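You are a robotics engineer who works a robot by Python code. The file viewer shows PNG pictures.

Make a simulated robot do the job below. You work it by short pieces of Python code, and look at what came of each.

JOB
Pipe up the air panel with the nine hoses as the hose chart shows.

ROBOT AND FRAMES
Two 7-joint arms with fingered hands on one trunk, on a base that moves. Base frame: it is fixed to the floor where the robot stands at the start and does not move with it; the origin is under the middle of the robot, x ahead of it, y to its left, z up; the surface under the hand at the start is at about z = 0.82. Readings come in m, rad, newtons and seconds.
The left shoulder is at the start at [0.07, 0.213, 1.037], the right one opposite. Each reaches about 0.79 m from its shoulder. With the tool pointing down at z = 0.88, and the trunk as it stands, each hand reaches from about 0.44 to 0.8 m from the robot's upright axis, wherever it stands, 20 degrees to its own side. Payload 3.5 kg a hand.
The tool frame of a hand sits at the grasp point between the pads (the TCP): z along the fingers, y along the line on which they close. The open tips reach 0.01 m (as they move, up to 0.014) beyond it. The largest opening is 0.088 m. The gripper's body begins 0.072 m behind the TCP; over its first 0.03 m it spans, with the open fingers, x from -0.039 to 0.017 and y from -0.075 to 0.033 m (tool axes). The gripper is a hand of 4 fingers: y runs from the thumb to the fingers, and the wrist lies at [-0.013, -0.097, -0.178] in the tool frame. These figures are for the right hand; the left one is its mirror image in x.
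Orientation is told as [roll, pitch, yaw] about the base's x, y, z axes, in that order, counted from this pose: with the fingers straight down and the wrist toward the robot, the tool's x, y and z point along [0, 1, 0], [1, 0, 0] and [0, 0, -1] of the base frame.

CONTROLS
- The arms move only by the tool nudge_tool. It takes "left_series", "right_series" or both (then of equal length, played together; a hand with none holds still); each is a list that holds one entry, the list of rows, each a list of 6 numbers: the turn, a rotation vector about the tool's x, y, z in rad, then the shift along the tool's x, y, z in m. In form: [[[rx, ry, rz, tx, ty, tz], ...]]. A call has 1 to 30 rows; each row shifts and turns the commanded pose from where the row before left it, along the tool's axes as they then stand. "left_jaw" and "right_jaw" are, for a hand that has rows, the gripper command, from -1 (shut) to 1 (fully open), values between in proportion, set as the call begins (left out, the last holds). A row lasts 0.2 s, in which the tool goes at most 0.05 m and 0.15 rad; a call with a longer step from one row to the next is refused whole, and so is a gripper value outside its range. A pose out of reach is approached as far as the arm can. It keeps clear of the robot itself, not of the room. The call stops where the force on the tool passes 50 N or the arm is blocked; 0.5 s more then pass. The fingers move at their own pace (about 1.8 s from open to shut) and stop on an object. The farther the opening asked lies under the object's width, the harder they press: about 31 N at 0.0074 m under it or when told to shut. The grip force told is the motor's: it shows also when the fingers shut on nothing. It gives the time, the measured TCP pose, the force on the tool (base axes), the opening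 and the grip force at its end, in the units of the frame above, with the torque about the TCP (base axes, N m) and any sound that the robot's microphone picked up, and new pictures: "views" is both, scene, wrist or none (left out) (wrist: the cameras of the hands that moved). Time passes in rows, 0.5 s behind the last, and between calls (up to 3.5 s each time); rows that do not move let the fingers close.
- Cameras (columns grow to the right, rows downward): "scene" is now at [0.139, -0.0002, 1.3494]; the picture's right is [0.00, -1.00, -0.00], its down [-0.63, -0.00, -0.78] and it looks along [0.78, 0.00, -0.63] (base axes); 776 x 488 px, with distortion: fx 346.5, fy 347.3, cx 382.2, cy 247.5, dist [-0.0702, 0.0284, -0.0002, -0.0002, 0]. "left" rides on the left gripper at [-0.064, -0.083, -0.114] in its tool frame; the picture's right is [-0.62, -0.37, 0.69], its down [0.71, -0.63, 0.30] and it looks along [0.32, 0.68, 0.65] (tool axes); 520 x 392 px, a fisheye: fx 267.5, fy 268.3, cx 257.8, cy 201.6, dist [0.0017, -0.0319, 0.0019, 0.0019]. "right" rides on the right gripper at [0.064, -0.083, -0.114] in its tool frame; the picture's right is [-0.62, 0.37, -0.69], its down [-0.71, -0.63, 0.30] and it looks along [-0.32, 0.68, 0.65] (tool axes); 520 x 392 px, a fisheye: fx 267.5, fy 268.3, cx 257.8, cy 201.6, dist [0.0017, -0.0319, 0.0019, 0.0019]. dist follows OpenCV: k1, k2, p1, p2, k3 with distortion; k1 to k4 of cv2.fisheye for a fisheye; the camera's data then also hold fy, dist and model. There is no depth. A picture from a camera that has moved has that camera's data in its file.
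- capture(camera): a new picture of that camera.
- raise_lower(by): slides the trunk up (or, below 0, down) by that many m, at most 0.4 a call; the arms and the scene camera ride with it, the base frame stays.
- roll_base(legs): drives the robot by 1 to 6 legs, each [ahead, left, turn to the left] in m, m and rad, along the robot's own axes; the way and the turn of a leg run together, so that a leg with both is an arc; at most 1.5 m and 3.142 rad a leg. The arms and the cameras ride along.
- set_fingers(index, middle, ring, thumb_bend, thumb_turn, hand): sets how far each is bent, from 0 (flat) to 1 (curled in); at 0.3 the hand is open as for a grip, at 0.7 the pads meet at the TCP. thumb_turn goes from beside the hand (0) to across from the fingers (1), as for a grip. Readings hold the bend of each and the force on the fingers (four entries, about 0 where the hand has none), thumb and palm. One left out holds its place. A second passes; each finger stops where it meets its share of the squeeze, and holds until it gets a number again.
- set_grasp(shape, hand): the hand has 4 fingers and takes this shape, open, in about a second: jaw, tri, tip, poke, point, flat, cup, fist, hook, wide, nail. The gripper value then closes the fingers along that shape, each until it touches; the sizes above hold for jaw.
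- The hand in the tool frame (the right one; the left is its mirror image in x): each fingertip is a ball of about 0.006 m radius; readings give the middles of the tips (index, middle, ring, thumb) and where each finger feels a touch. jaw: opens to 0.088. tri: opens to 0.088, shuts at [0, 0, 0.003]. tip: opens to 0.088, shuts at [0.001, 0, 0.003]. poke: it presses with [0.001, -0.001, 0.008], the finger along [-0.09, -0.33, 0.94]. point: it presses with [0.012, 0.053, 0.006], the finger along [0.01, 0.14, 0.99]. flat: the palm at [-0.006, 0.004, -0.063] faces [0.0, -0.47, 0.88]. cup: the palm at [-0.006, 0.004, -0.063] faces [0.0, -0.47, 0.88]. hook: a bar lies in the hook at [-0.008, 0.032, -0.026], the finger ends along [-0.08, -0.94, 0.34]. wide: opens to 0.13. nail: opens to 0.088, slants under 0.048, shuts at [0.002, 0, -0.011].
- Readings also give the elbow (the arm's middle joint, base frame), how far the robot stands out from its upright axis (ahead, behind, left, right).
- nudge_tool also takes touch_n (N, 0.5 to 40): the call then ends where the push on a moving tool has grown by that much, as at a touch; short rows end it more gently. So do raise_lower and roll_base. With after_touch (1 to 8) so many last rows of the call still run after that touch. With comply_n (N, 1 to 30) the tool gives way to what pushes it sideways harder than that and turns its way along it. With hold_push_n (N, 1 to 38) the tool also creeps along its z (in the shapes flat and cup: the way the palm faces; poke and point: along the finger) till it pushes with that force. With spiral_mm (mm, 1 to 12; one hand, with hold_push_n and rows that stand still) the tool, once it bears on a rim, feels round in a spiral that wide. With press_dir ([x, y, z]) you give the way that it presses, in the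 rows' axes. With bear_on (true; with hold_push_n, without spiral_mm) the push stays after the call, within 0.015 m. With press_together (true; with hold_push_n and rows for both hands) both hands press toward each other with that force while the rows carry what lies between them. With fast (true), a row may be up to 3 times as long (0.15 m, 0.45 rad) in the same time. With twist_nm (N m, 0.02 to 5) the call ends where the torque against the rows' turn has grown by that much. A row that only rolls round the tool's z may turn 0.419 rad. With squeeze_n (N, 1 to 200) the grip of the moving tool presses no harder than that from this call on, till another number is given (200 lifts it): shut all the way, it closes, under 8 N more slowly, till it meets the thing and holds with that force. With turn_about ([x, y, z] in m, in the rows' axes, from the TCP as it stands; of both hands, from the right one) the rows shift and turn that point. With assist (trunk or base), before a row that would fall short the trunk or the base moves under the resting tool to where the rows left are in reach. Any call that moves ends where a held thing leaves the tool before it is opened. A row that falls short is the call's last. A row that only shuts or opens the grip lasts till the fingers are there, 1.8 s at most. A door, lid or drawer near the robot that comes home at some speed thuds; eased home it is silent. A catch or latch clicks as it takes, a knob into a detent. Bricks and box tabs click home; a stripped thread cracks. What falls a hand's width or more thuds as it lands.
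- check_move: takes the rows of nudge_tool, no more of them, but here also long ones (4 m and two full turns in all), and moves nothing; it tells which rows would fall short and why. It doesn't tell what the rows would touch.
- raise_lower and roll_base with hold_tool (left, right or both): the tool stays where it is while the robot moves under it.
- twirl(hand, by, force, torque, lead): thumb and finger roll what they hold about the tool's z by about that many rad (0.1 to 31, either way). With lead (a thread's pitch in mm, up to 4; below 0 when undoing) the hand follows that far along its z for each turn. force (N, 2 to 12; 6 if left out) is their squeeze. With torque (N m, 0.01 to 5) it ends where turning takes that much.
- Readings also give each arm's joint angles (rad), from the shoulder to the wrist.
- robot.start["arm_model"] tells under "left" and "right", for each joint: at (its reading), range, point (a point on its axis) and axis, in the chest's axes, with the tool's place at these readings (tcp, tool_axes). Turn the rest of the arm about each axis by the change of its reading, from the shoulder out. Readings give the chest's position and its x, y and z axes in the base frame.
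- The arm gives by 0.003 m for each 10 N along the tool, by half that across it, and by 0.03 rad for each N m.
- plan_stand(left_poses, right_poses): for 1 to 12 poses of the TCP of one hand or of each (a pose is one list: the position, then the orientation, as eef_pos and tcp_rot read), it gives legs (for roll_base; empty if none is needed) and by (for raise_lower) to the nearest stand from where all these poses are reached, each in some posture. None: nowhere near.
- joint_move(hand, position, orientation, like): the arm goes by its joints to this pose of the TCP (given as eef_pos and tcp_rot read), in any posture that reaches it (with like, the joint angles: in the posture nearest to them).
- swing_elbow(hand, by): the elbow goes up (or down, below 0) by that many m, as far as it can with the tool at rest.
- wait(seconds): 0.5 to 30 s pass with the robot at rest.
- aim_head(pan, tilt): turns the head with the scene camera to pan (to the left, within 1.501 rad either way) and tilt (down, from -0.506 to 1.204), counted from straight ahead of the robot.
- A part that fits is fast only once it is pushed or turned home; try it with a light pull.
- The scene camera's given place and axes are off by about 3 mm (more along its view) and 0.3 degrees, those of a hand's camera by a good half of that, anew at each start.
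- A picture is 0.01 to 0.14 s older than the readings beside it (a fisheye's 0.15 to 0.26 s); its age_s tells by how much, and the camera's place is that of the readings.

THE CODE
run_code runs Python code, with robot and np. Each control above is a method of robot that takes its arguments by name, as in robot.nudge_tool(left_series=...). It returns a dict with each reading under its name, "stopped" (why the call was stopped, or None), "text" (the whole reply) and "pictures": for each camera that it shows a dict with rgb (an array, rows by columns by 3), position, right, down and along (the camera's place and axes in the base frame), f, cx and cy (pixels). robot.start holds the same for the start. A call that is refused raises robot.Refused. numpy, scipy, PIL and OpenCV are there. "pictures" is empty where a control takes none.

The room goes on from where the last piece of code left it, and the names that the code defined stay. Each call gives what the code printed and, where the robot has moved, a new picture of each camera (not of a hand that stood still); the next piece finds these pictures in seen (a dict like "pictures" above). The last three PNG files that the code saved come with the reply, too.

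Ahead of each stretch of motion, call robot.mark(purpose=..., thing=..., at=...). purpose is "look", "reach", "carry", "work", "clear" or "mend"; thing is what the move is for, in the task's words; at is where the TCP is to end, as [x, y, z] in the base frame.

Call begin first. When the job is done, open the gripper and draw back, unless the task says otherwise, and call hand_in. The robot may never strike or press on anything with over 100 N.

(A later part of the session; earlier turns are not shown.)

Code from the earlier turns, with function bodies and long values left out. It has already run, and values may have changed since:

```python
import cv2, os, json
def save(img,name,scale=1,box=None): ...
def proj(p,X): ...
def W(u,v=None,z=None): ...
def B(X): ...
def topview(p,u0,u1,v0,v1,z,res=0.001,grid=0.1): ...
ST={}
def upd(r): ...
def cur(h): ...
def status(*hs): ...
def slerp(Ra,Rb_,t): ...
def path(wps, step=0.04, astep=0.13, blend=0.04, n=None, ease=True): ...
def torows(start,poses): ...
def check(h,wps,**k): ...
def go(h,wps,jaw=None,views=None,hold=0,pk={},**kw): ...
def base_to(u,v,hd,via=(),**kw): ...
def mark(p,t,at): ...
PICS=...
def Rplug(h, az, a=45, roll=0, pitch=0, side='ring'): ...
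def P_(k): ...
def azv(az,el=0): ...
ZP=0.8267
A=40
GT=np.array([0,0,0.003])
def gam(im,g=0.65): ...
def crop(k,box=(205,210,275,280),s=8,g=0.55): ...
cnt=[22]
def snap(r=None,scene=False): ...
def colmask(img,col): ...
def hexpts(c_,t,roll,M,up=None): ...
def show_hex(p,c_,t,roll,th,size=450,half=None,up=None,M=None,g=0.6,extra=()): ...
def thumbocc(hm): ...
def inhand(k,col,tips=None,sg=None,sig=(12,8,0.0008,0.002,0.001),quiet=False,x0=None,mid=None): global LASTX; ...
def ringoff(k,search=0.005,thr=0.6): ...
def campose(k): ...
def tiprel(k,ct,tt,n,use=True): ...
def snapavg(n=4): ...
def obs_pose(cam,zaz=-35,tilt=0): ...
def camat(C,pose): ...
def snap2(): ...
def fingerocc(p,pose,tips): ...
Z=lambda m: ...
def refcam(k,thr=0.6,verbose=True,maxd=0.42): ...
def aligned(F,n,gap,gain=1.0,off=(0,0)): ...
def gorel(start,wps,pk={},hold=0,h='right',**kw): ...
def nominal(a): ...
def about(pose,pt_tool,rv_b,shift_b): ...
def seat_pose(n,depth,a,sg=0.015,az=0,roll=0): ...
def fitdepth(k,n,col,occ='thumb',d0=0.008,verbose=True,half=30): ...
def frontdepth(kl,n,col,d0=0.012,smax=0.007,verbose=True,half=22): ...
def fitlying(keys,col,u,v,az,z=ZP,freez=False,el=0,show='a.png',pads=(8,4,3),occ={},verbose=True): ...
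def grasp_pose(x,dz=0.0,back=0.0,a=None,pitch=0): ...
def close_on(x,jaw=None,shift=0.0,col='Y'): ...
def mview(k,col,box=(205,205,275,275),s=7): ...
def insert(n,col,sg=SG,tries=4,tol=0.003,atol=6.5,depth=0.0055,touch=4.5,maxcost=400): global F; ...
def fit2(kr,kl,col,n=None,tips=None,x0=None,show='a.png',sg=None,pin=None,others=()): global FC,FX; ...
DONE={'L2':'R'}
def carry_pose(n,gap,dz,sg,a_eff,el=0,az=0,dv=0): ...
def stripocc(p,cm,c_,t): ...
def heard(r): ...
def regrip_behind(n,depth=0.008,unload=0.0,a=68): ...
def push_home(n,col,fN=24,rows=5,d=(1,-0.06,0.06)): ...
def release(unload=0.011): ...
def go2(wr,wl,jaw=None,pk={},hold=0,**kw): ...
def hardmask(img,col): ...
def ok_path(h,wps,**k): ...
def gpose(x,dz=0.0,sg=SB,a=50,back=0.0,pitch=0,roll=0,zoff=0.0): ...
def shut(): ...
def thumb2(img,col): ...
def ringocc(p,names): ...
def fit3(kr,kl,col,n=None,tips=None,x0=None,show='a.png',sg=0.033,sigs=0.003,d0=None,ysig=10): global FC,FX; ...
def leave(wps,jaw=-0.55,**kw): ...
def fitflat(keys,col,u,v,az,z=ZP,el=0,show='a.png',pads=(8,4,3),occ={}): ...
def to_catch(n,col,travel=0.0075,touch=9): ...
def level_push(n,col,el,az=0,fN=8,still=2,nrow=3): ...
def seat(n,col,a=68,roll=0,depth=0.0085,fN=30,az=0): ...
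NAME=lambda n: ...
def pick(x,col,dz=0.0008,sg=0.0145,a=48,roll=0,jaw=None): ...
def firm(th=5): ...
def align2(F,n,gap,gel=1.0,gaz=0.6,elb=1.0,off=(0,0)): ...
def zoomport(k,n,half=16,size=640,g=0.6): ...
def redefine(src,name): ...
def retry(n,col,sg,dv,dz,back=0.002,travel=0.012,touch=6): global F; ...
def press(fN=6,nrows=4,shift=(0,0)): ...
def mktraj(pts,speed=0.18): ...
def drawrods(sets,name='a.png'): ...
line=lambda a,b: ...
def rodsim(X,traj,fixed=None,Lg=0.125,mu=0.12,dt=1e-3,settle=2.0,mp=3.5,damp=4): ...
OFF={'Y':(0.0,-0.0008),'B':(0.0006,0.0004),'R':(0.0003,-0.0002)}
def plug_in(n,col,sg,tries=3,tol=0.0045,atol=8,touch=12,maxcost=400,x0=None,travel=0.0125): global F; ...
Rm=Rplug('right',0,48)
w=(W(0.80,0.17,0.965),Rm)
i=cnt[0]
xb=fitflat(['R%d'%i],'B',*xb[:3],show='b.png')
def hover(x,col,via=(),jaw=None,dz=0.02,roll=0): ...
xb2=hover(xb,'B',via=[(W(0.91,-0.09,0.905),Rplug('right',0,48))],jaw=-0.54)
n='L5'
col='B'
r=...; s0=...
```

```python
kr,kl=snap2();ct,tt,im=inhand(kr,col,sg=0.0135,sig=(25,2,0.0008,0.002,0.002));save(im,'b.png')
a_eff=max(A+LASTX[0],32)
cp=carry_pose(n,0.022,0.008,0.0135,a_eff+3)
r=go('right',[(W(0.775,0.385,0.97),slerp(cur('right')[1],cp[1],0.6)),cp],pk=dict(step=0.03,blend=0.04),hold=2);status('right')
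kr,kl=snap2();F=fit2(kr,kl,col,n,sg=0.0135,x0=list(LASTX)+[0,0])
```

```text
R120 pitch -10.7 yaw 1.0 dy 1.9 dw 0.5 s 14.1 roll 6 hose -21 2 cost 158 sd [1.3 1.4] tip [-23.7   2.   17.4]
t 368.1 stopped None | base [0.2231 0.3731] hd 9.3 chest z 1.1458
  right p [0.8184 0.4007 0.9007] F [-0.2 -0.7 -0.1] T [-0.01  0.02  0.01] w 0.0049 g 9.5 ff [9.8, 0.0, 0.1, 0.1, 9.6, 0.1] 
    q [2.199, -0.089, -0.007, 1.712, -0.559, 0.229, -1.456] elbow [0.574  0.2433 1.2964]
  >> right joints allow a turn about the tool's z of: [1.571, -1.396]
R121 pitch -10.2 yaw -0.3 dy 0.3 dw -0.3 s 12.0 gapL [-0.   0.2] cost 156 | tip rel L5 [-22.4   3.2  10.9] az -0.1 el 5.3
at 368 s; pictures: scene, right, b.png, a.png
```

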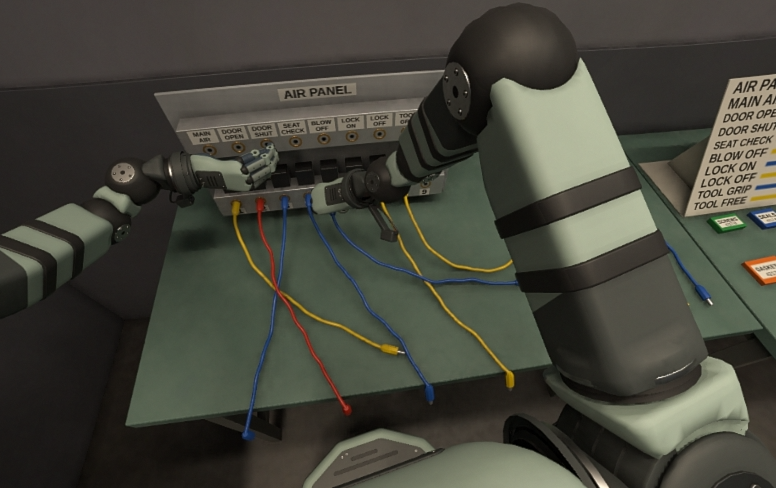

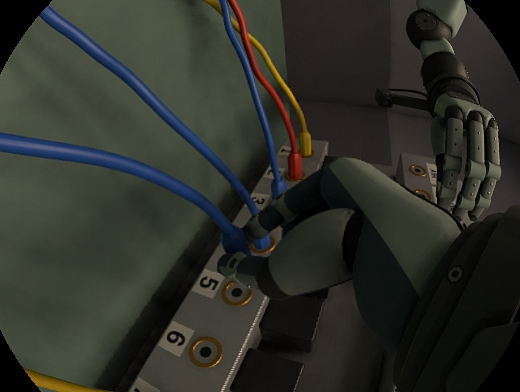

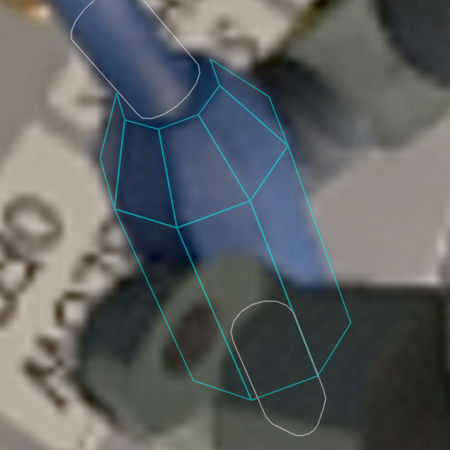

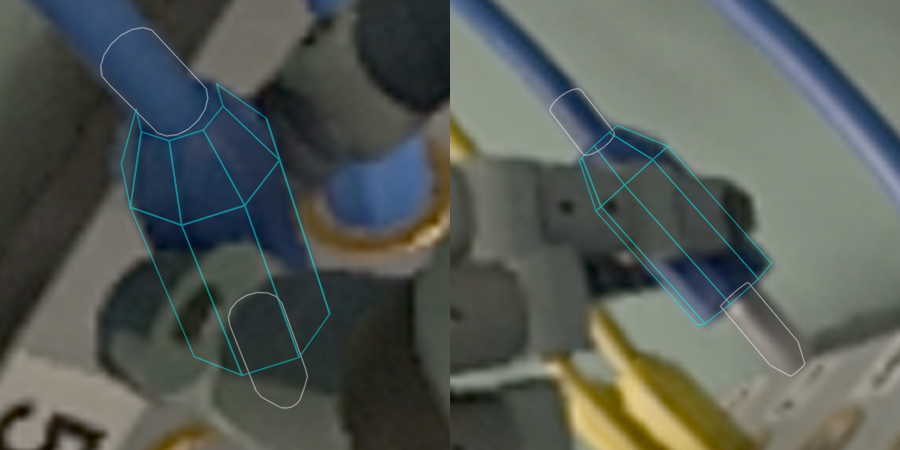

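```python
pl=refcam(kl);im=gam(pl['rgb'],0.6).copy();S=4;im=cv2.resize(im,None,fx=S,fy=S,interpolation=cv2.INTER_CUBIC)
def ln(X,c): cv2.polylines(im,[np.int32((proj(pl,W(np.array(X)))+0.5)*S)],False,c,1,cv2.LINE_AA)
for u in(0.81,0.82,0.83,0.84,0.85): ln([[u,0.425,z] for z in np.linspace(0.88,0.98,10)],(255,255,0) if u!=0.83 else(255,0,0))
for z in(0.90,0.92,0.94,0.96): ln([[u,0.425,z] for u in np.linspace(0.80,0.86,10)],(0,255,255))
for u in(0.868,0.878): ln([[u,v,0.95] for v in np.linspace(0.2,0.6,20)],(0,255,0))
ln([[0.868,v,0.909] for v in np.linspace(0.2,0.6,20)],(255,0,255))
save(im,'a.png',1,(280*S,50*S,520*S,260*S))
```

```text
L121 ['L6', 'U2', 'U3', 'U4', 'U5', 'U6'] corr [-1.2  1.4  0.9  1.   1.  -0.2] res 0.29
at 368 s; pictures: a.png
```

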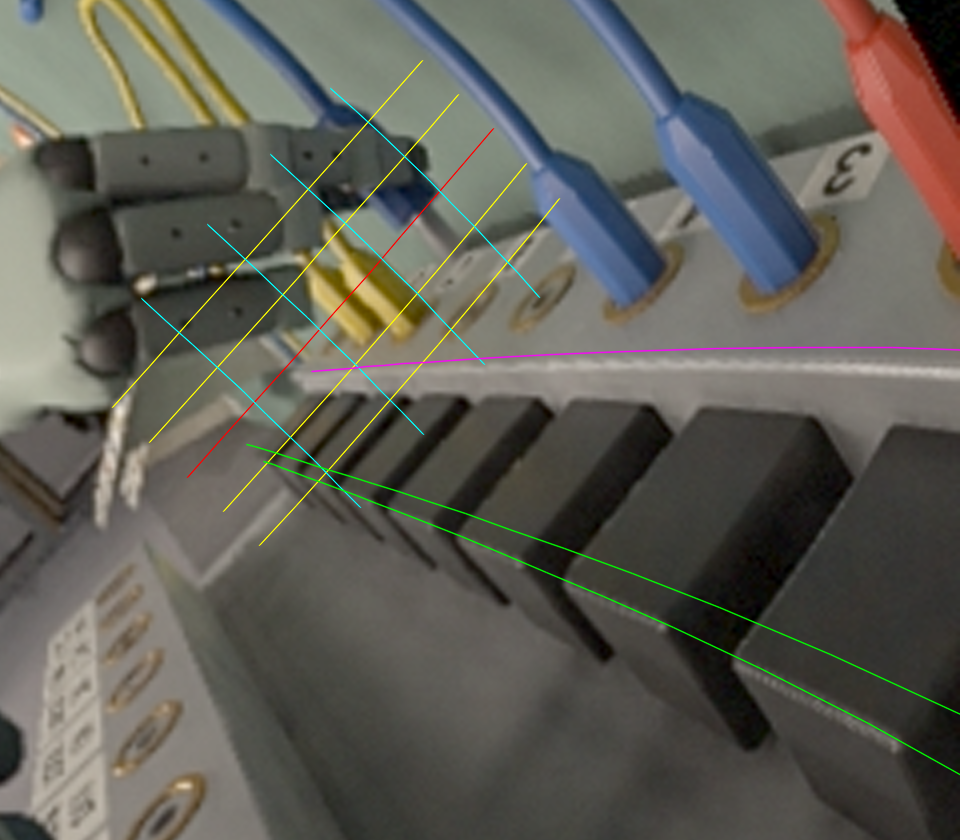

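```python
kr,kl=snap2();F=fit2(kr,kl,col,n,sg=0.012,x0=FX,show=None)
r=gorel(F['tool'],[align2(F,n,0.006,gel=0.9,off=OFF[col])],pk=dict(step=0.012,astep=0.1),hold=2)
dp=plug_in(n,col,0.012,x0=FX);print(dp)
if dp and dp>0.0055: print(seat(n,col,a=66,roll=-12))
```

```text
R122 pitch -16.5 yaw 0.7 dy -0.1 dw -0.3 s 12.6 gapL [0. 0.] cost 134 | tip rel L5 [-22.3   2.9  13.9] az 1.0 el 11.6
R123 pitch -19.2 yaw 0.9 dy 0.3 dw 0.8 s 11.8 gapL [0.1 0.1] cost 254 | tip rel L5 [-7.3  0.7  0.5] az 0.3 el 2.7
t 380.6 stopped stopped in row 8 (right hand): the force on the tool changed by as much as was asked; the commanded pose now lies on the row's line, as far along as the tool got | base [0.2232 0.3732] hd 9.3 chest z 1.1453
  right p [0.8441 0.3988 0.8913] F [-4.9 -0.1 -0.2] T [-0.01 -0.02  0.01] w 0.0044 g 19.8 ff [21.2, 0.1, 0.0, 0.0, 21.1, 0.0] 
    q [2.059, -0.01, 0.016, 1.34, -0.583, -0.225, -1.223] elbow [0.5999 0.2223 1.2599]
  >> right joints allow a turn about the tool's z of: [2.618, -1.222]
  >> stopped in row 8 (right hand): the force on the tool changed by as much as was asked; the commanded pose now lies on the row's line, as far along as the tool got
R124 pitch -32.6 yaw 0.6 dy 0.4 dw 1.0 s 10.2 gapL [0.  0.3] cost 78 | tip rel L5 [0.4 3.  1.2] az 0.6 el 11.5
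L124 L5 depth -0.3 dz -2.8 cost 130
-0.00029883506622986156
at 381 s; pictures: scene, right, a.png, c.png, b.png
```

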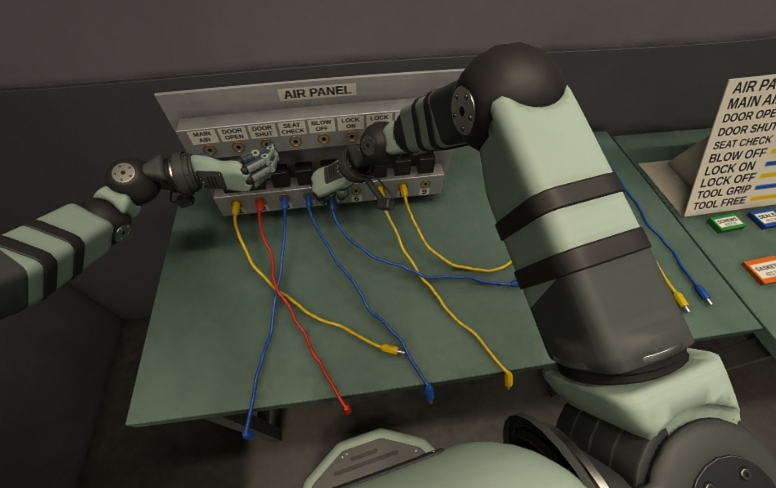

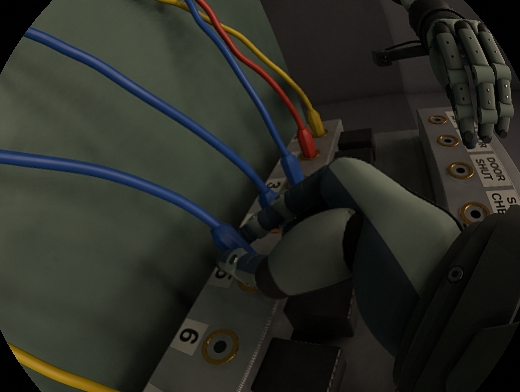

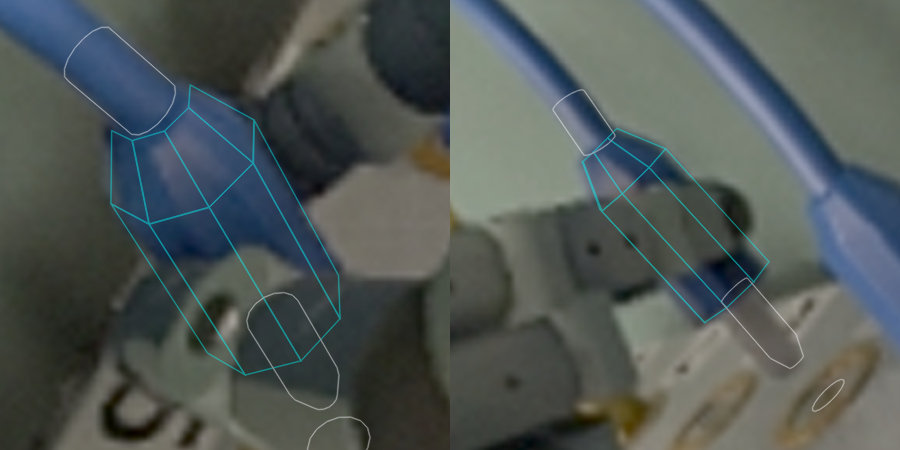

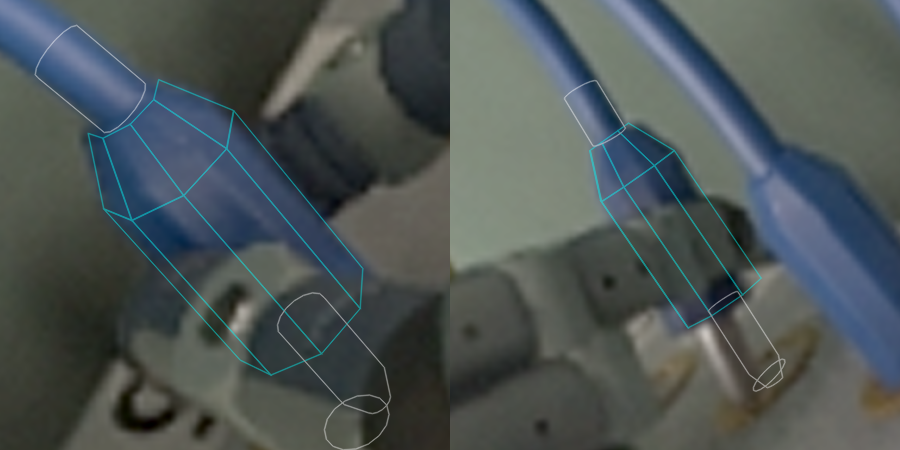

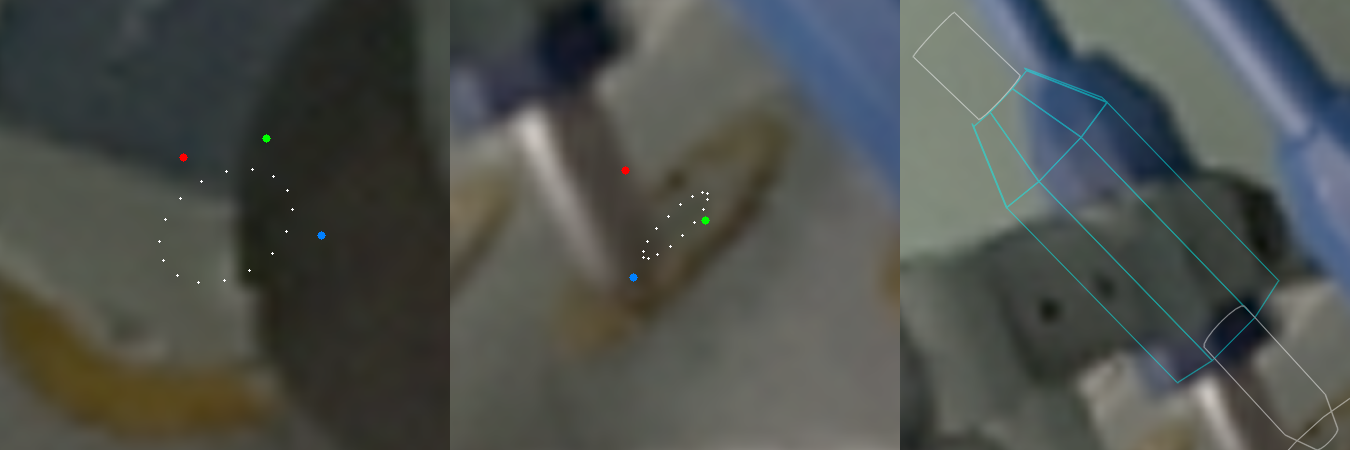

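```python
mark('mend','blue hose plug at port 5: level it in the pinch',cur('right')[0]+W(0,0,0.009))
s0=cur('right');pin=np.array([0.0005,-0.0005,0.003])
zt=B(s0[1][:,2]);print('a',np.degrees(np.arctan2(zt[0],-zt[2])))
w1=about(s0,pin,np.array([0,-2.,0]),np.array([0.0,0,0.0085]));w2=about(s0,pin,np.array([0,-22.,0]),np.array([0.0,0,0.0098]))
r=gorel(s0,[w1,w2],pk=dict(step=0.003,astep=0.09,blend=0.002,ease=False),hold=1);status('right');print(ST['right_fingertips'])
kr,kl=snap2();F=fit2(kr,kl,col,n,sg=0.0105,x0=[5,0,0.0004,0.0005,0.0105,0,-7,0,0,0])
save(np.hstack([zoomport(kr,n,size=560,half=30),zoomport(kl,n,size=560,half=30)]),'b.png')
```

```text
a 18.964595187628312
t 382.8 stopped None | base [0.2232 0.3732] hd 9.3 chest z 1.1446
  right p [0.8448 0.3977 0.9019] F [-0.2  0.5  0.4] T [-0.01  0.01  0.01] w 0.0064 g 8.9 ff [10.7, 0.0, 0.0, 0.1, 10.5, 0.0] 
    q [2.154, -0.094, -0.026, 1.656, -0.562, 0.309, -1.504] elbow [0.5795 0.2448 1.2823]
  >> right joints allow a turn about the tool's z of: [3.142, -1.222]
[[0.0001, 0.0101, 0.0042], [-0.0074, -0.0021, -0.0504], [-0.0203, -0.0038, -0.0551], [-0.0033, -0.0117, 0.0022]]
R125 pitch -37.5 yaw 6.2 dy -1.5 dw -1.7 s 10.2 gapL [ 0.4 -0. ] cost 1008 | tip rel L5 [-1.5  1.6 26.7] az 8.1 el 38.6
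at 383 s; pictures: scene, right, a.png, b.png
```

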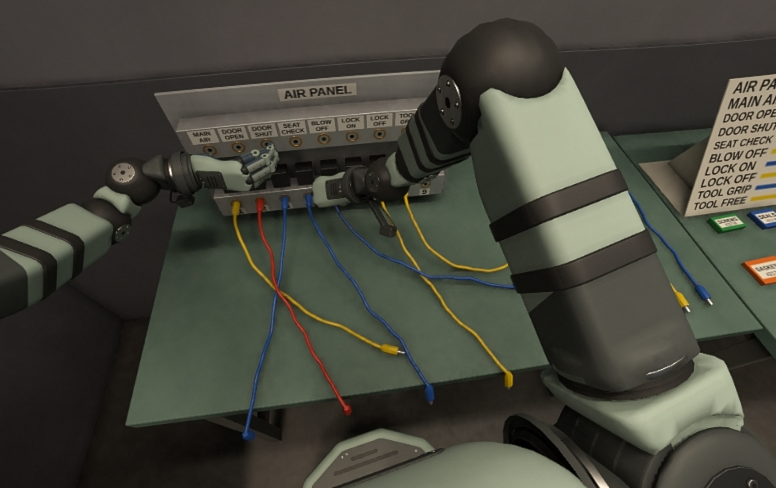

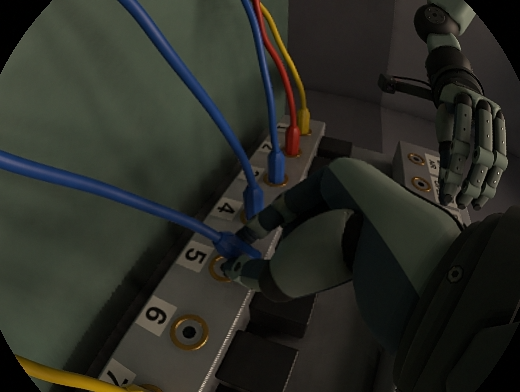

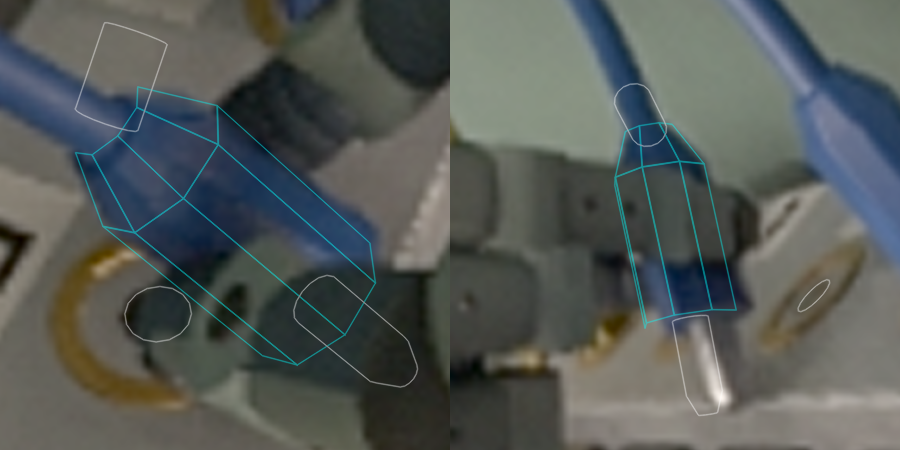

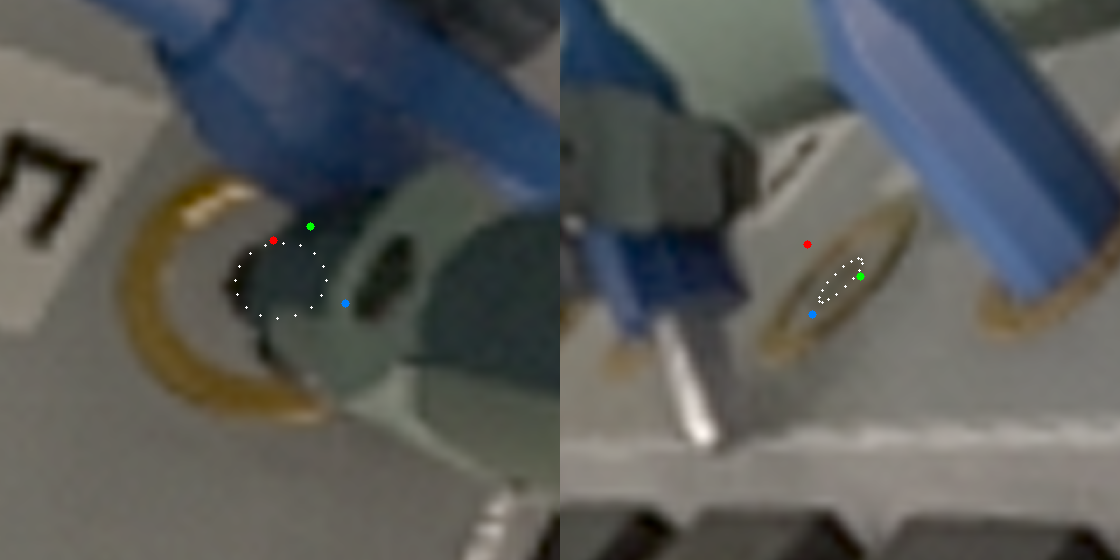

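```python
Rm=Rplug('right',14,48);p1=W(0.795,0.378,0.8285)-Rm@GT
mark('mend','blue hose for port 5: lay the plug flat and grip it anew',p1)
s0=cur('right')
wps=[(s0[0]+W(-0.028,-0.005,-0.008),s0[1]),(p1+W(0,0,0.012),Rm),(p1,Rm)]
r=go('right',wps,pk=dict(step=0.018,blend=0.015),hold=1);status('right')
r=upd(robot.nudge_tool(right_series=[[[0.]*6]*2],right_jaw=-0.54,squeeze_n=20))
status('right');print(ST['right_fingertips'],ST['right_touch'])
kr,kl=snap2()
save(np.hstack([crop(kr,(160,160,340,340),4),crop(kl,(280,0,460,180),4)]),'b.png')
ocr=thumb2(PICS[kr]['rgb'],'B')
xb=fitflat([kr],'B',0.807,0.381,14,occ={kr:thumbocc(hardmask(PICS[kr]['rgb'],'B'))})
```

```text
t 385.1 stopped None | base [0.2231 0.3731] hd 9.3 chest z 1.1446
  right p [0.7931 0.3794 0.8309] F [ 0.4 -0.5  2.6] T [-0.02 -0.04 -0.02] w 0.0046 g 20.2 ff [15.1, 0.1, 0.0, 0.0, 16.0, 0.1] 
    q [1.918, -0.003, -0.136, 1.712, -0.939, 0.433, -2.065] elbow [0.6145 0.217  1.2179]
  >> right joints allow a turn about the tool's z of: [2.618, -0.873]
t 386.9 stopped None | base [0.2231 0.3731] hd 9.3 chest z 1.1446
  right p [0.7915 0.3768 0.8293] F [-0.1  0.6  0. ] T [-0.    0.01  0.02] w 0.0209 g 0.0 ff [0.0, 0.0, 0.1, 0.1, 0.1, 0.0] 
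    q [1.916, -0.003, -0.136, 1.714, -0.935, 0.435, -2.065] elbow [0.6115 0.222  1.2177]
  >> right joints allow a turn about the tool's z of: [2.618, -0.873]
[[0.0004, 0.015, 0.0029], [-0.0071, -0.0047, -0.0408], [-0.021, -0.0063, -0.0466], [0.0, -0.0176, 0.002]] [[0.0012, 0.0078, 0.004], None, None, [0.0, -0.0075, 0.0014]]
plug [  0.8096   0.3822  28.5983 -11.0049  16.619 ] cost 95
at 387 s; pictures: scene, right, b.png, a.png
```

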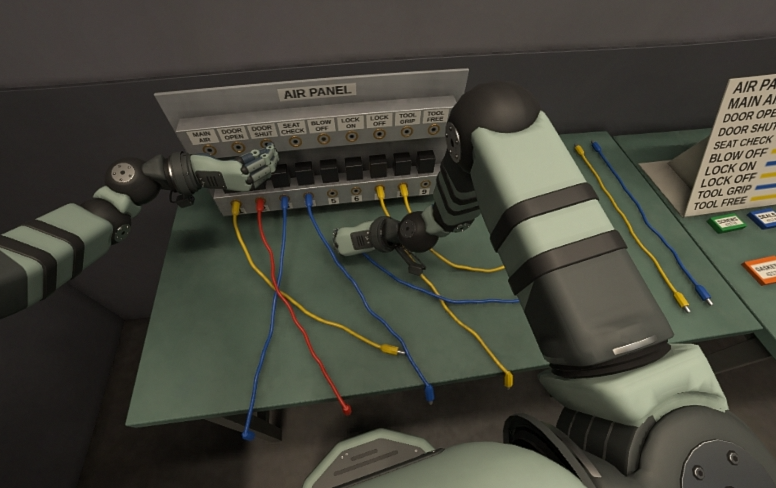

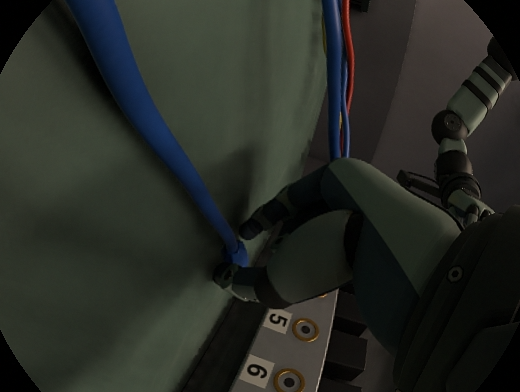

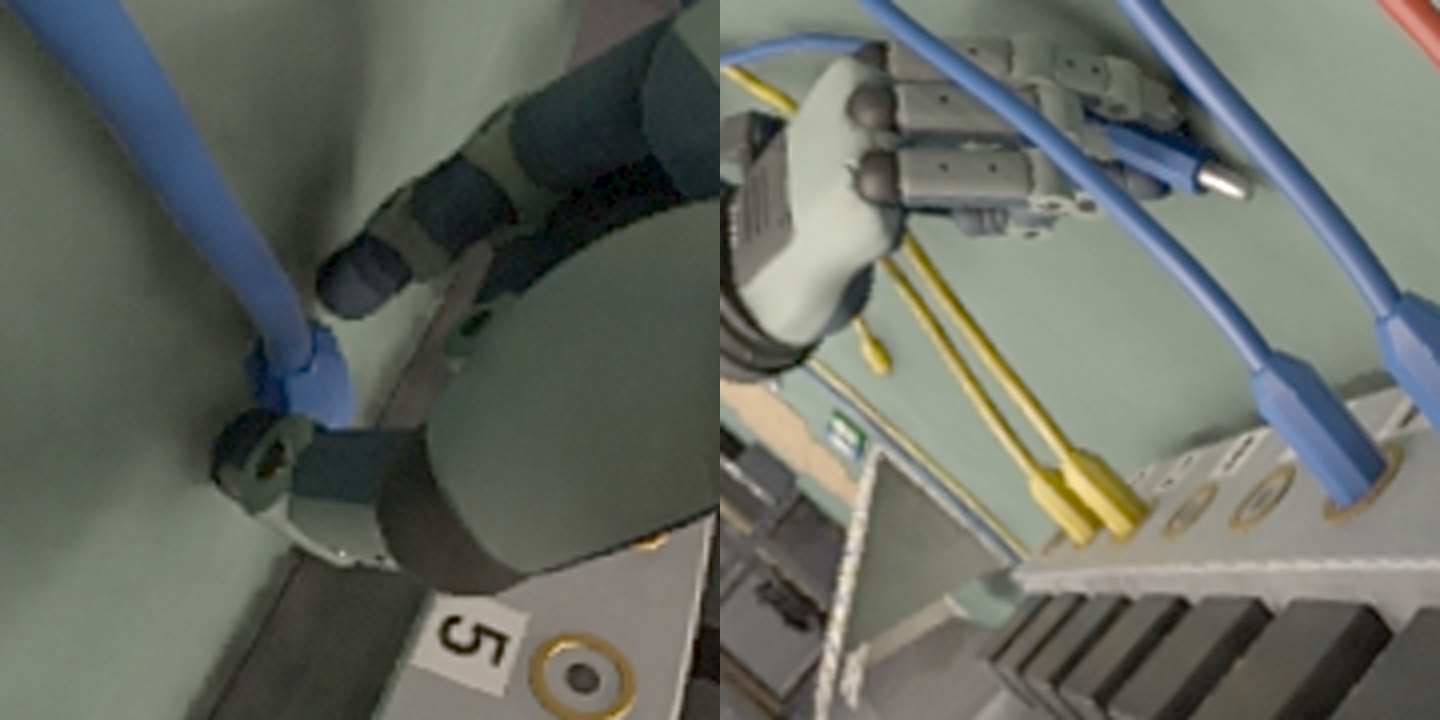

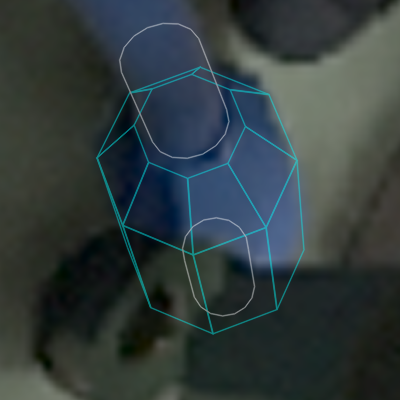

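```python
pl=P_(kl);cm=colmask(pl['rgb'],'B');ocl=np.zeros(cm.shape,np.uint8)
cv2.fillPoly(ocl,[np.array([(360,20),(400,15),(400,34),(385,30),(376,29),(376,40),(392,52),(385,60),(360,55)])],1)
cv2.line(ocl,(385,5),(440,62),1,9);cv2.line(ocl,(350,25),(410,80),1,7)
ocr=thumbocc(hardmask(PICS[kr]['rgb'],'B'))
xb=fitflat([kr,kl],'B',0.809,0.383,30,occ={kr:ocr,kl:ocl})
x_=fitlying([kr,kl],'B',*xb[:3],freez=True,occ={kr:ocr,kl:ocl},show='b.png')
tp,tR=cur('right');print('grip pt in tool',tR.T@(W(np.array([x_[0],x_[1],x_[3]])-azv(x_[2],x_[4])*0.016)-tp))
```

```text
plug [  0.8048   0.3827  37.4175 -22.9608  11.766 ] cost 346
plug [  0.8039   0.3822  39.6477   0.8261  -3.9882 -25.0236  16.9601] cost 286
grip pt in tool [ 0.0023 -0.0047  0.0006]
at 387 s; pictures: a.png, b.png
```

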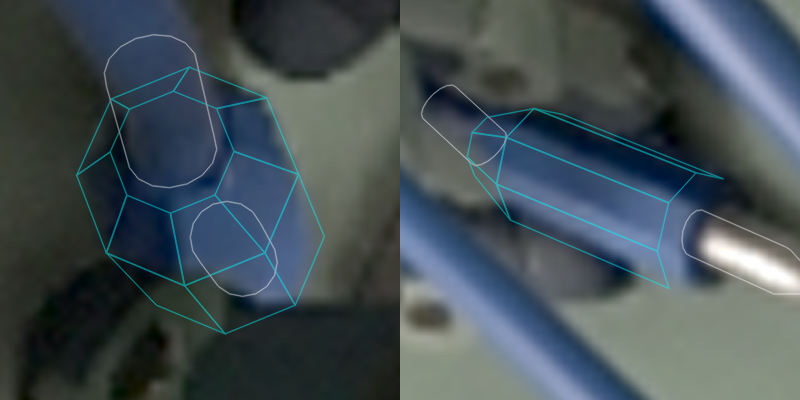

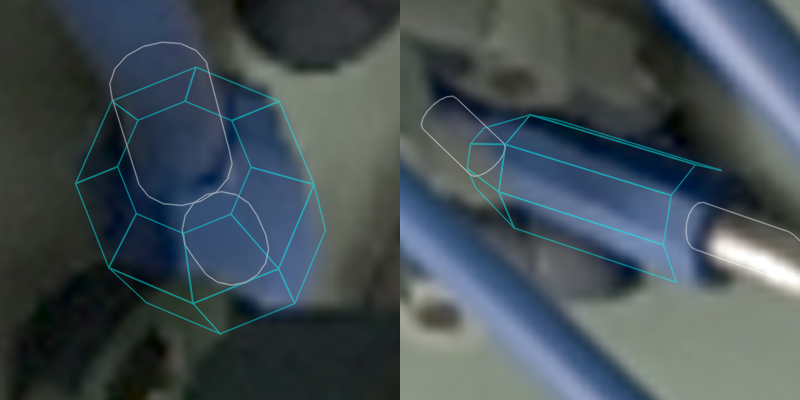

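```python
def pick(x,col,dz=0.0008,sg=0.0155,a=48,roll=0,jaw=None,need=14,fit=True):
    gp=gpose(x,sg=sg,a=a,zoff=0.0006+dz,roll=roll)
    r=go('right',[gp],pk=dict(step=0.009),jaw=jaw,hold=1);print('aim err',B(cur('right')[0]-gp[0]),'F',B(ST['right_contact_force']),ST['right_finger forces'])
    r=upd(robot.nudge_tool(right_series=[[[0.]*6]],right_jaw=-1,squeeze_n=20))
    for i in range(3):
        print('  g',ST['right_grip_force'],ST['right_finger forces'])
        if firm(need): break
        r=upd(robot.nudge_tool(right_series=[[[0.]*6]]))
    status('right');print(ST['right_fingertips'],ST['right_touch'])
    k=snap()
    if fit: ct,tt,im=inhand(k,col,sg=sg+0.001,sig=(12,3,0.0008,0.002,0.002));save(im,'a.png')
    return firm(need-2)
xb=np.array([0.7936+0.0155*np.cos(np.radians(22)),0.3748+0.0155*np.sin(np.radians(22)),22,ZP,0,0,0])
print(pick(xb,'B',dz=0.001))
```

```text
aim err [-0.      0.0013  0.0005] F [ 0.5623 -0.3062  0.    ] [0.1, 0.1, 0.0, 0.0, 0.0, 0.1]
  g 19.7 [18.1, 0.1, 0.0, 0.1, 18.2, 0.1]
t 389.2 stopped None | base [0.2231 0.3731] hd 9.3 chest z 1.1446
  right p [0.7916 0.3753 0.8309] F [ 0.4  0.8 -0.2] T [ 0.    0.   -0.02] w 0.0096 g 19.7 ff [18.1, 0.1, 0.0, 0.1, 18.2, 0.1] 
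    q [1.881, 0.028, -0.185, 1.616, -1.042, 0.274, -2.131] elbow [0.6166 0.2073 1.2089]
  >> right joints allow a turn about the tool's z of: [2.793, -0.873]
[[0.0013, 0.0085, 0.0028], [-0.0075, -0.0031, -0.0444], [-0.0205, -0.0054, -0.0498], [-0.0009, -0.0115, 0.002]] [[0.0002, 0.0056, 0.0028], None, None, [0.0007, -0.007, 0.0015]]
R127 pitch 4.0 yaw 2.1 dy 1.3 dw 1.6 s 16.9 roll 22 hose -2 -10 cost 57 sd [1.  1.7] tip [-20.9   0.9  25. ]
True
at 389 s; pictures: scene, right, a.png
```

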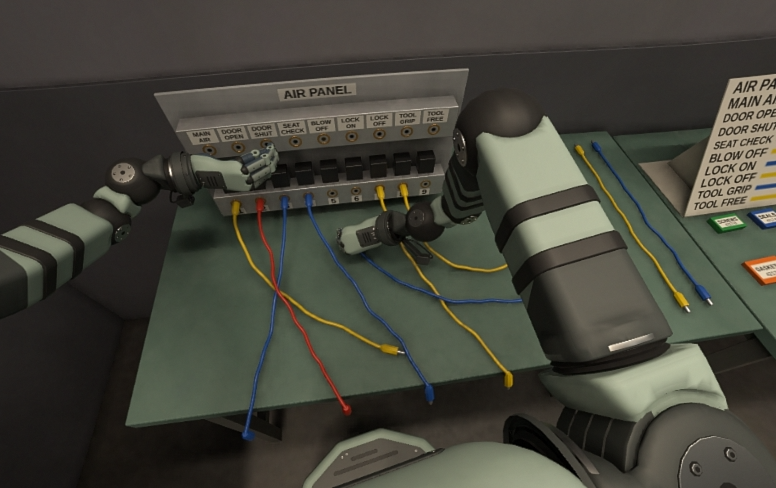

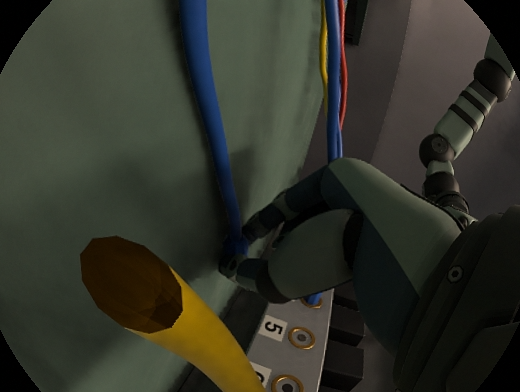

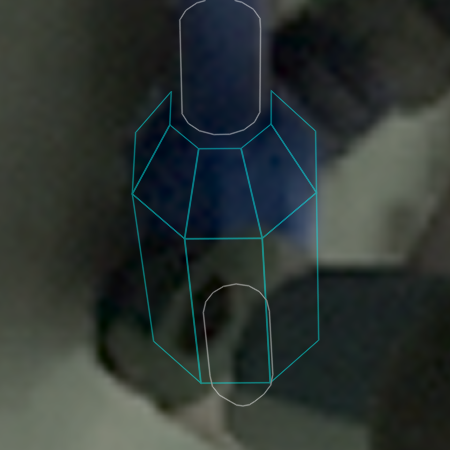

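```python
sg=0.0165
cp=carry_pose(n,0.007,0.0,sg,44)
mark('carry','blue hose plug to port 5',cp[0])
s0=cur('right')
r=go('right',[(s0[0]+W(0,0,0.03),s0[1]),(cp[0]+W(-0.015,-0.002,0.0),cp[1]),cp],pk=dict(step=0.02,blend=0.02),hold=2);status('right')
dp=plug_in(n,col,sg);print(dp)
if dp and dp>0.0055: print(seat(n,col,a=66,roll=-12))
```

```text
t 391.2 stopped None | base [0.2231 0.3731] hd 9.3 chest z 1.1446
  right p [0.8292 0.4005 0.8933] F [-0.4 -0.7 -1. ] T [-0.05 -0.04  0.01] w 0.0095 g 19.7 ff [18.2, 0.0, 0.0, 0.0, 18.2, 0.0] 
    q [2.149, -0.129, -0.045, 1.738, -0.597, 0.438, -1.559] elbow [0.5759 0.2545 1.2832]
  >> right joints allow a turn about the tool's z of: [2.793, -0.873]
R128 pitch 9.5 yaw 0.4 dy 0.3 dw 1.9 s 15.7 gapL [-0.7  0.8] cost 86 | tip rel L5 [-8.7  2.  -3.3] az 0.8 el -5.4
t 393.4 stopped None | base [0.223  0.3731] hd 9.3 chest z 1.1457
  right p [0.8458 0.3988 0.8938] F [-8.9  0.1  1.3] T [0.02 0.01 0.02] w 0.0098 g 19.5 ff [18.7, 0.0, 0.0, 0.0, 19.7, 0.1] 
    q [2.108, -0.127, -0.058, 1.682, -0.597, 0.48, -1.588] elbow [0.5859 0.2552 1.2701]
  >> right joints allow a turn about the tool's z of: [3.316, -0.873]
R129 pitch 6.5 yaw -0.8 dy 1.2 dw 0.9 s 14.9 gapL [-0.7  0.2] cost 133 | tip rel L5 [7.4 1.5 1. ] az -0.6 el 1.7
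L129 L5 depth 7.9 dz 0.4 cost 12
0.007885826248211266
regrip err [ 0.0018 -0.0008  0.0016] None
L130 L5 depth 8.3 dz 0.6 cost 11
w 0.0032 [3.8, 0.1, 0.0, 0.1, 3.2, 0.0] [[0.0024, 0.0039, 0.0056], None, None, [0.0016, -0.006, 0.0055]]
t 397.9 stopped None | base [0.2228 0.3731] hd 9.3 chest z 1.1453
  right p [0.8321 0.4019 0.8918] F [-27.6  -0.3   4.3] T [-0.08  0.08 -0.14] w 0.002 g 5.2 ff [11.2, 0.0, 0.0, 0.0, 17.1, 0.0] 
    q [2.089, -0.175, 0.058, 1.799, -0.375, 0.777, -1.841] elbow [0.5802 0.2697 1.2644]
  >> right joints allow a turn about the tool's z of: [5.236, -0.524]
[ 0.0029  0.0033 -0.0004] [[0.0021, 0.0052, 0.0039], [-0.0084, -0.0026, -0.042], [-0.0206, -0.006, -0.05], [0.0024, -0.0109, 0.0027]]
L131 L5 depth 8.5 dz 0.2 cost 7
False
at 398 s; pictures: scene, right, left, a.png, c.png, b.png
```

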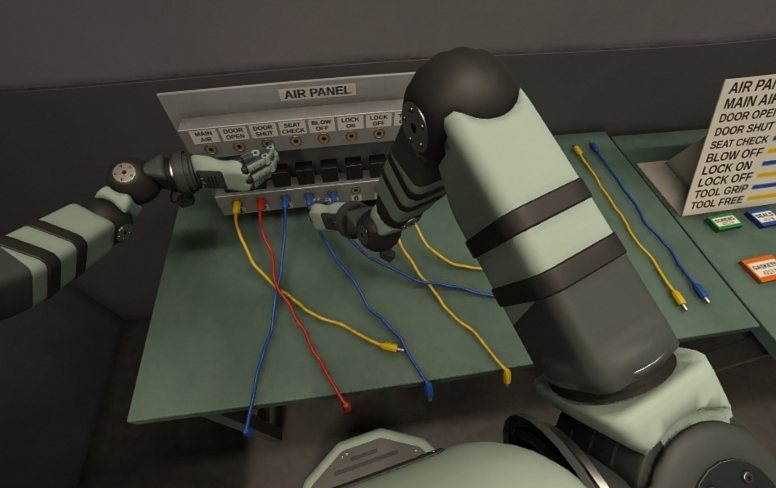

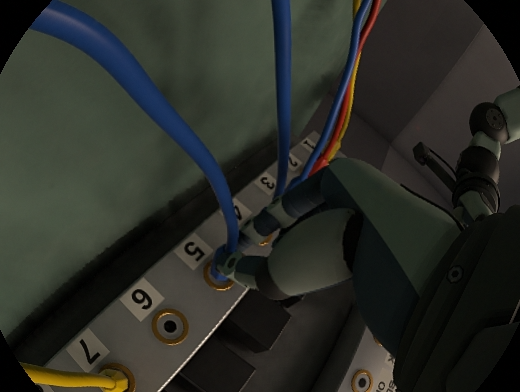

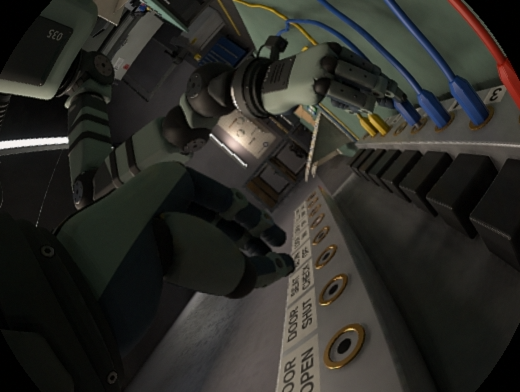

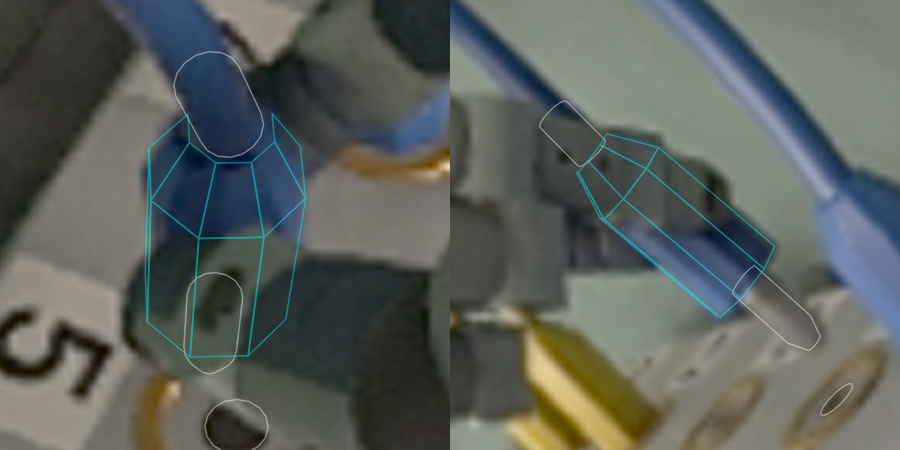

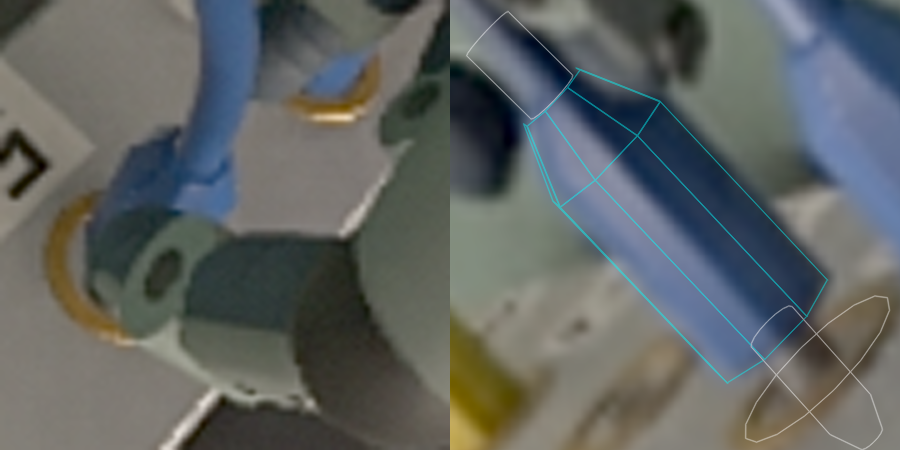

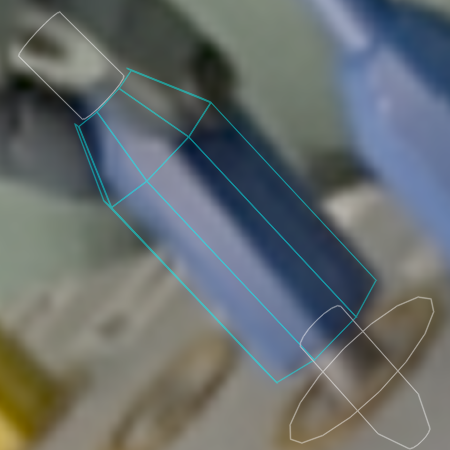

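```python
def push_more(n,col,fN=34,shift=None):
    s0=cur('right');f=B(ST['right_contact_force']);pd=s0[1].T@W(1,-0.04,0.02)
    if shift is None: shift=(-0.0012+0.0003*f[1],0.00035*f[2])
    rows=torows(s0,path([s0,(s0[0]+W(0,*shift),s0[1])],n=2,ease=False))+[[0.]*6]*2
    r=upd(robot.nudge_tool(right_series=[rows],hold_push_n=fN,press_dir=[float(v) for v in pd/np.linalg.norm(pd)]));status('right');print(B(cur('right')[0]-s0[0]))
    kr,kl=snap2();dp,im=frontdepth(kl,n,col,smax=0.005);save(im,'b.png')
    if heard(r): DONE[n]=col
    return bool(heard(r))
print(push_more(n,col))
```

```text
t 398.9 stopped None | base [0.2231 0.3731] hd 9.3 chest z 1.1453
  right p [0.8327 0.4021 0.8928] F [-31.    0.2   5.6] T [-0.06  0.08 -0.14] w 0.0022 g 5.1 ff [15.1, 0.0, 0.1, 0.0, 18.8, 0.0] 
    q [2.093, -0.173, 0.052, 1.792, -0.38, 0.763, -1.84] elbow [0.5812 0.2698 1.2666]
  >> right joints allow a turn about the tool's z of: [5.236, -0.524]
[0.0007 0.0002 0.001 ]
L132 L5 depth 8.5 dz 0.1 cost 8
False
at 399 s; pictures: scene, b.png
```

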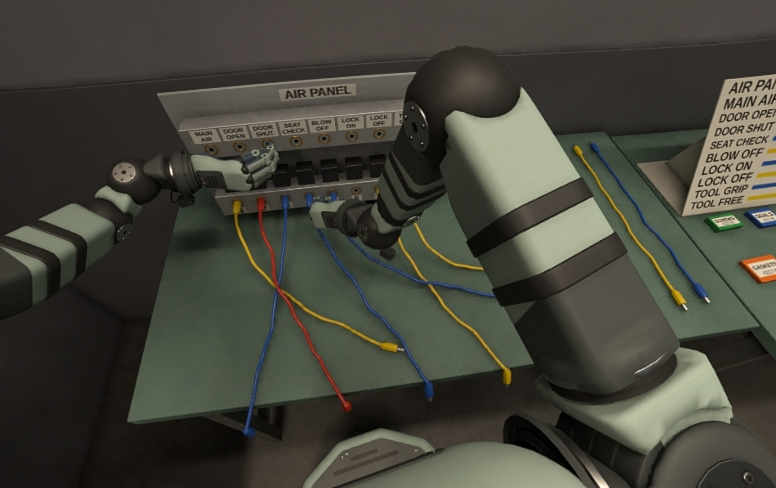

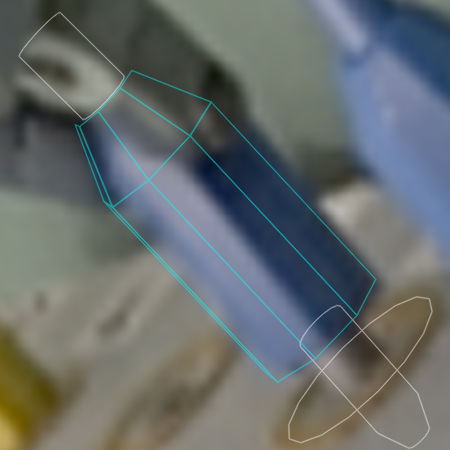

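```python
def recentre(n,col,a=66,roll=-12,dz=0.0,dv=0.0,depth=0.0085):
    s0=cur('right');f=B(ST['right_contact_force']);c0=(s0[0]-W(f[0]*0.0005,0,0),s0[1])
    w1=(s0[0]+W(-0.006,0,0),s0[1])
    r=gorel(c0,[w1],pk=dict(n=2,ease=False),hold=1);status('right')
    sp=seat_pose(n,depth,a,sg=0.0325,roll=roll);sp=(sp[0]+W(0,dv,dz),sp[1])
    r=go('right',[sp],pk=dict(n=1,ease=False),hold=2);print('err',B(cur('right')[0]-sp[0]),B(ST['right_contact_force']),ST['right_fingertips'])
    ok,dp=push_home(n,col,fN=30,rows=5,d=(1,-0.06,0.02))
    if ok: DONE[n]=col
    return ok
print(recentre(n,col,dz=-0.0008,dv=-0.0005))
```

```text
t 399.7 stopped None | base [0.2236 0.3731] hd 9.3 chest z 1.1448
  right p [0.8312 0.3991 0.8925] F [-2.2  2.7  2.8] T [ 0.04  0.01 -0.01] w 0.0008 g 4.9 ff [7.4, 0.0, 0.1, 0.0, 4.3, 0.0] 
    q [2.108, -0.182, 0.049, 1.841, -0.398, 0.813, -1.861] elbow [0.5785 0.27   1.2691]
  >> right joints allow a turn about the tool's z of: [2.269, -0.349]
err [ 0.0005 -0.0009  0.003 ] [2.5398 2.2802 2.7   ] [[0.0015, 0.0069, 0.0034], [-0.0084, -0.0026, -0.042], [-0.0206, -0.006, -0.05], [0.0005, -0.0074, 0.0023]]
t 401.7 stopped None | base [0.2227 0.3732] hd 9.3 chest z 1.1454
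  right p [0.8321 0.3985 0.8919] F [-28.4   2.2   6.9] T [-0.    0.06 -0.04] w 0.0014 g 5.3 ff [14.0, 0.0, 0.0, 0.1, 16.2, 0.1] 
    q [2.089, -0.18, 0.038, 1.801, -0.401, 0.782, -1.847] elbow [0.58   0.2722 1.2638]
  >> right joints allow a turn about the tool's z of: [5.236, -0.524]
[ 0.004   0.0006 -0.0007] [[0.001, 0.006, 0.0039], [-0.0084, -0.0026, -0.042], [-0.0206, -0.006, -0.05], [0.0006, -0.0092, 0.0017]]
L133 L5 depth 8.8 dz 0.4 cost 8
False
at 402 s; pictures: scene, b.png
```

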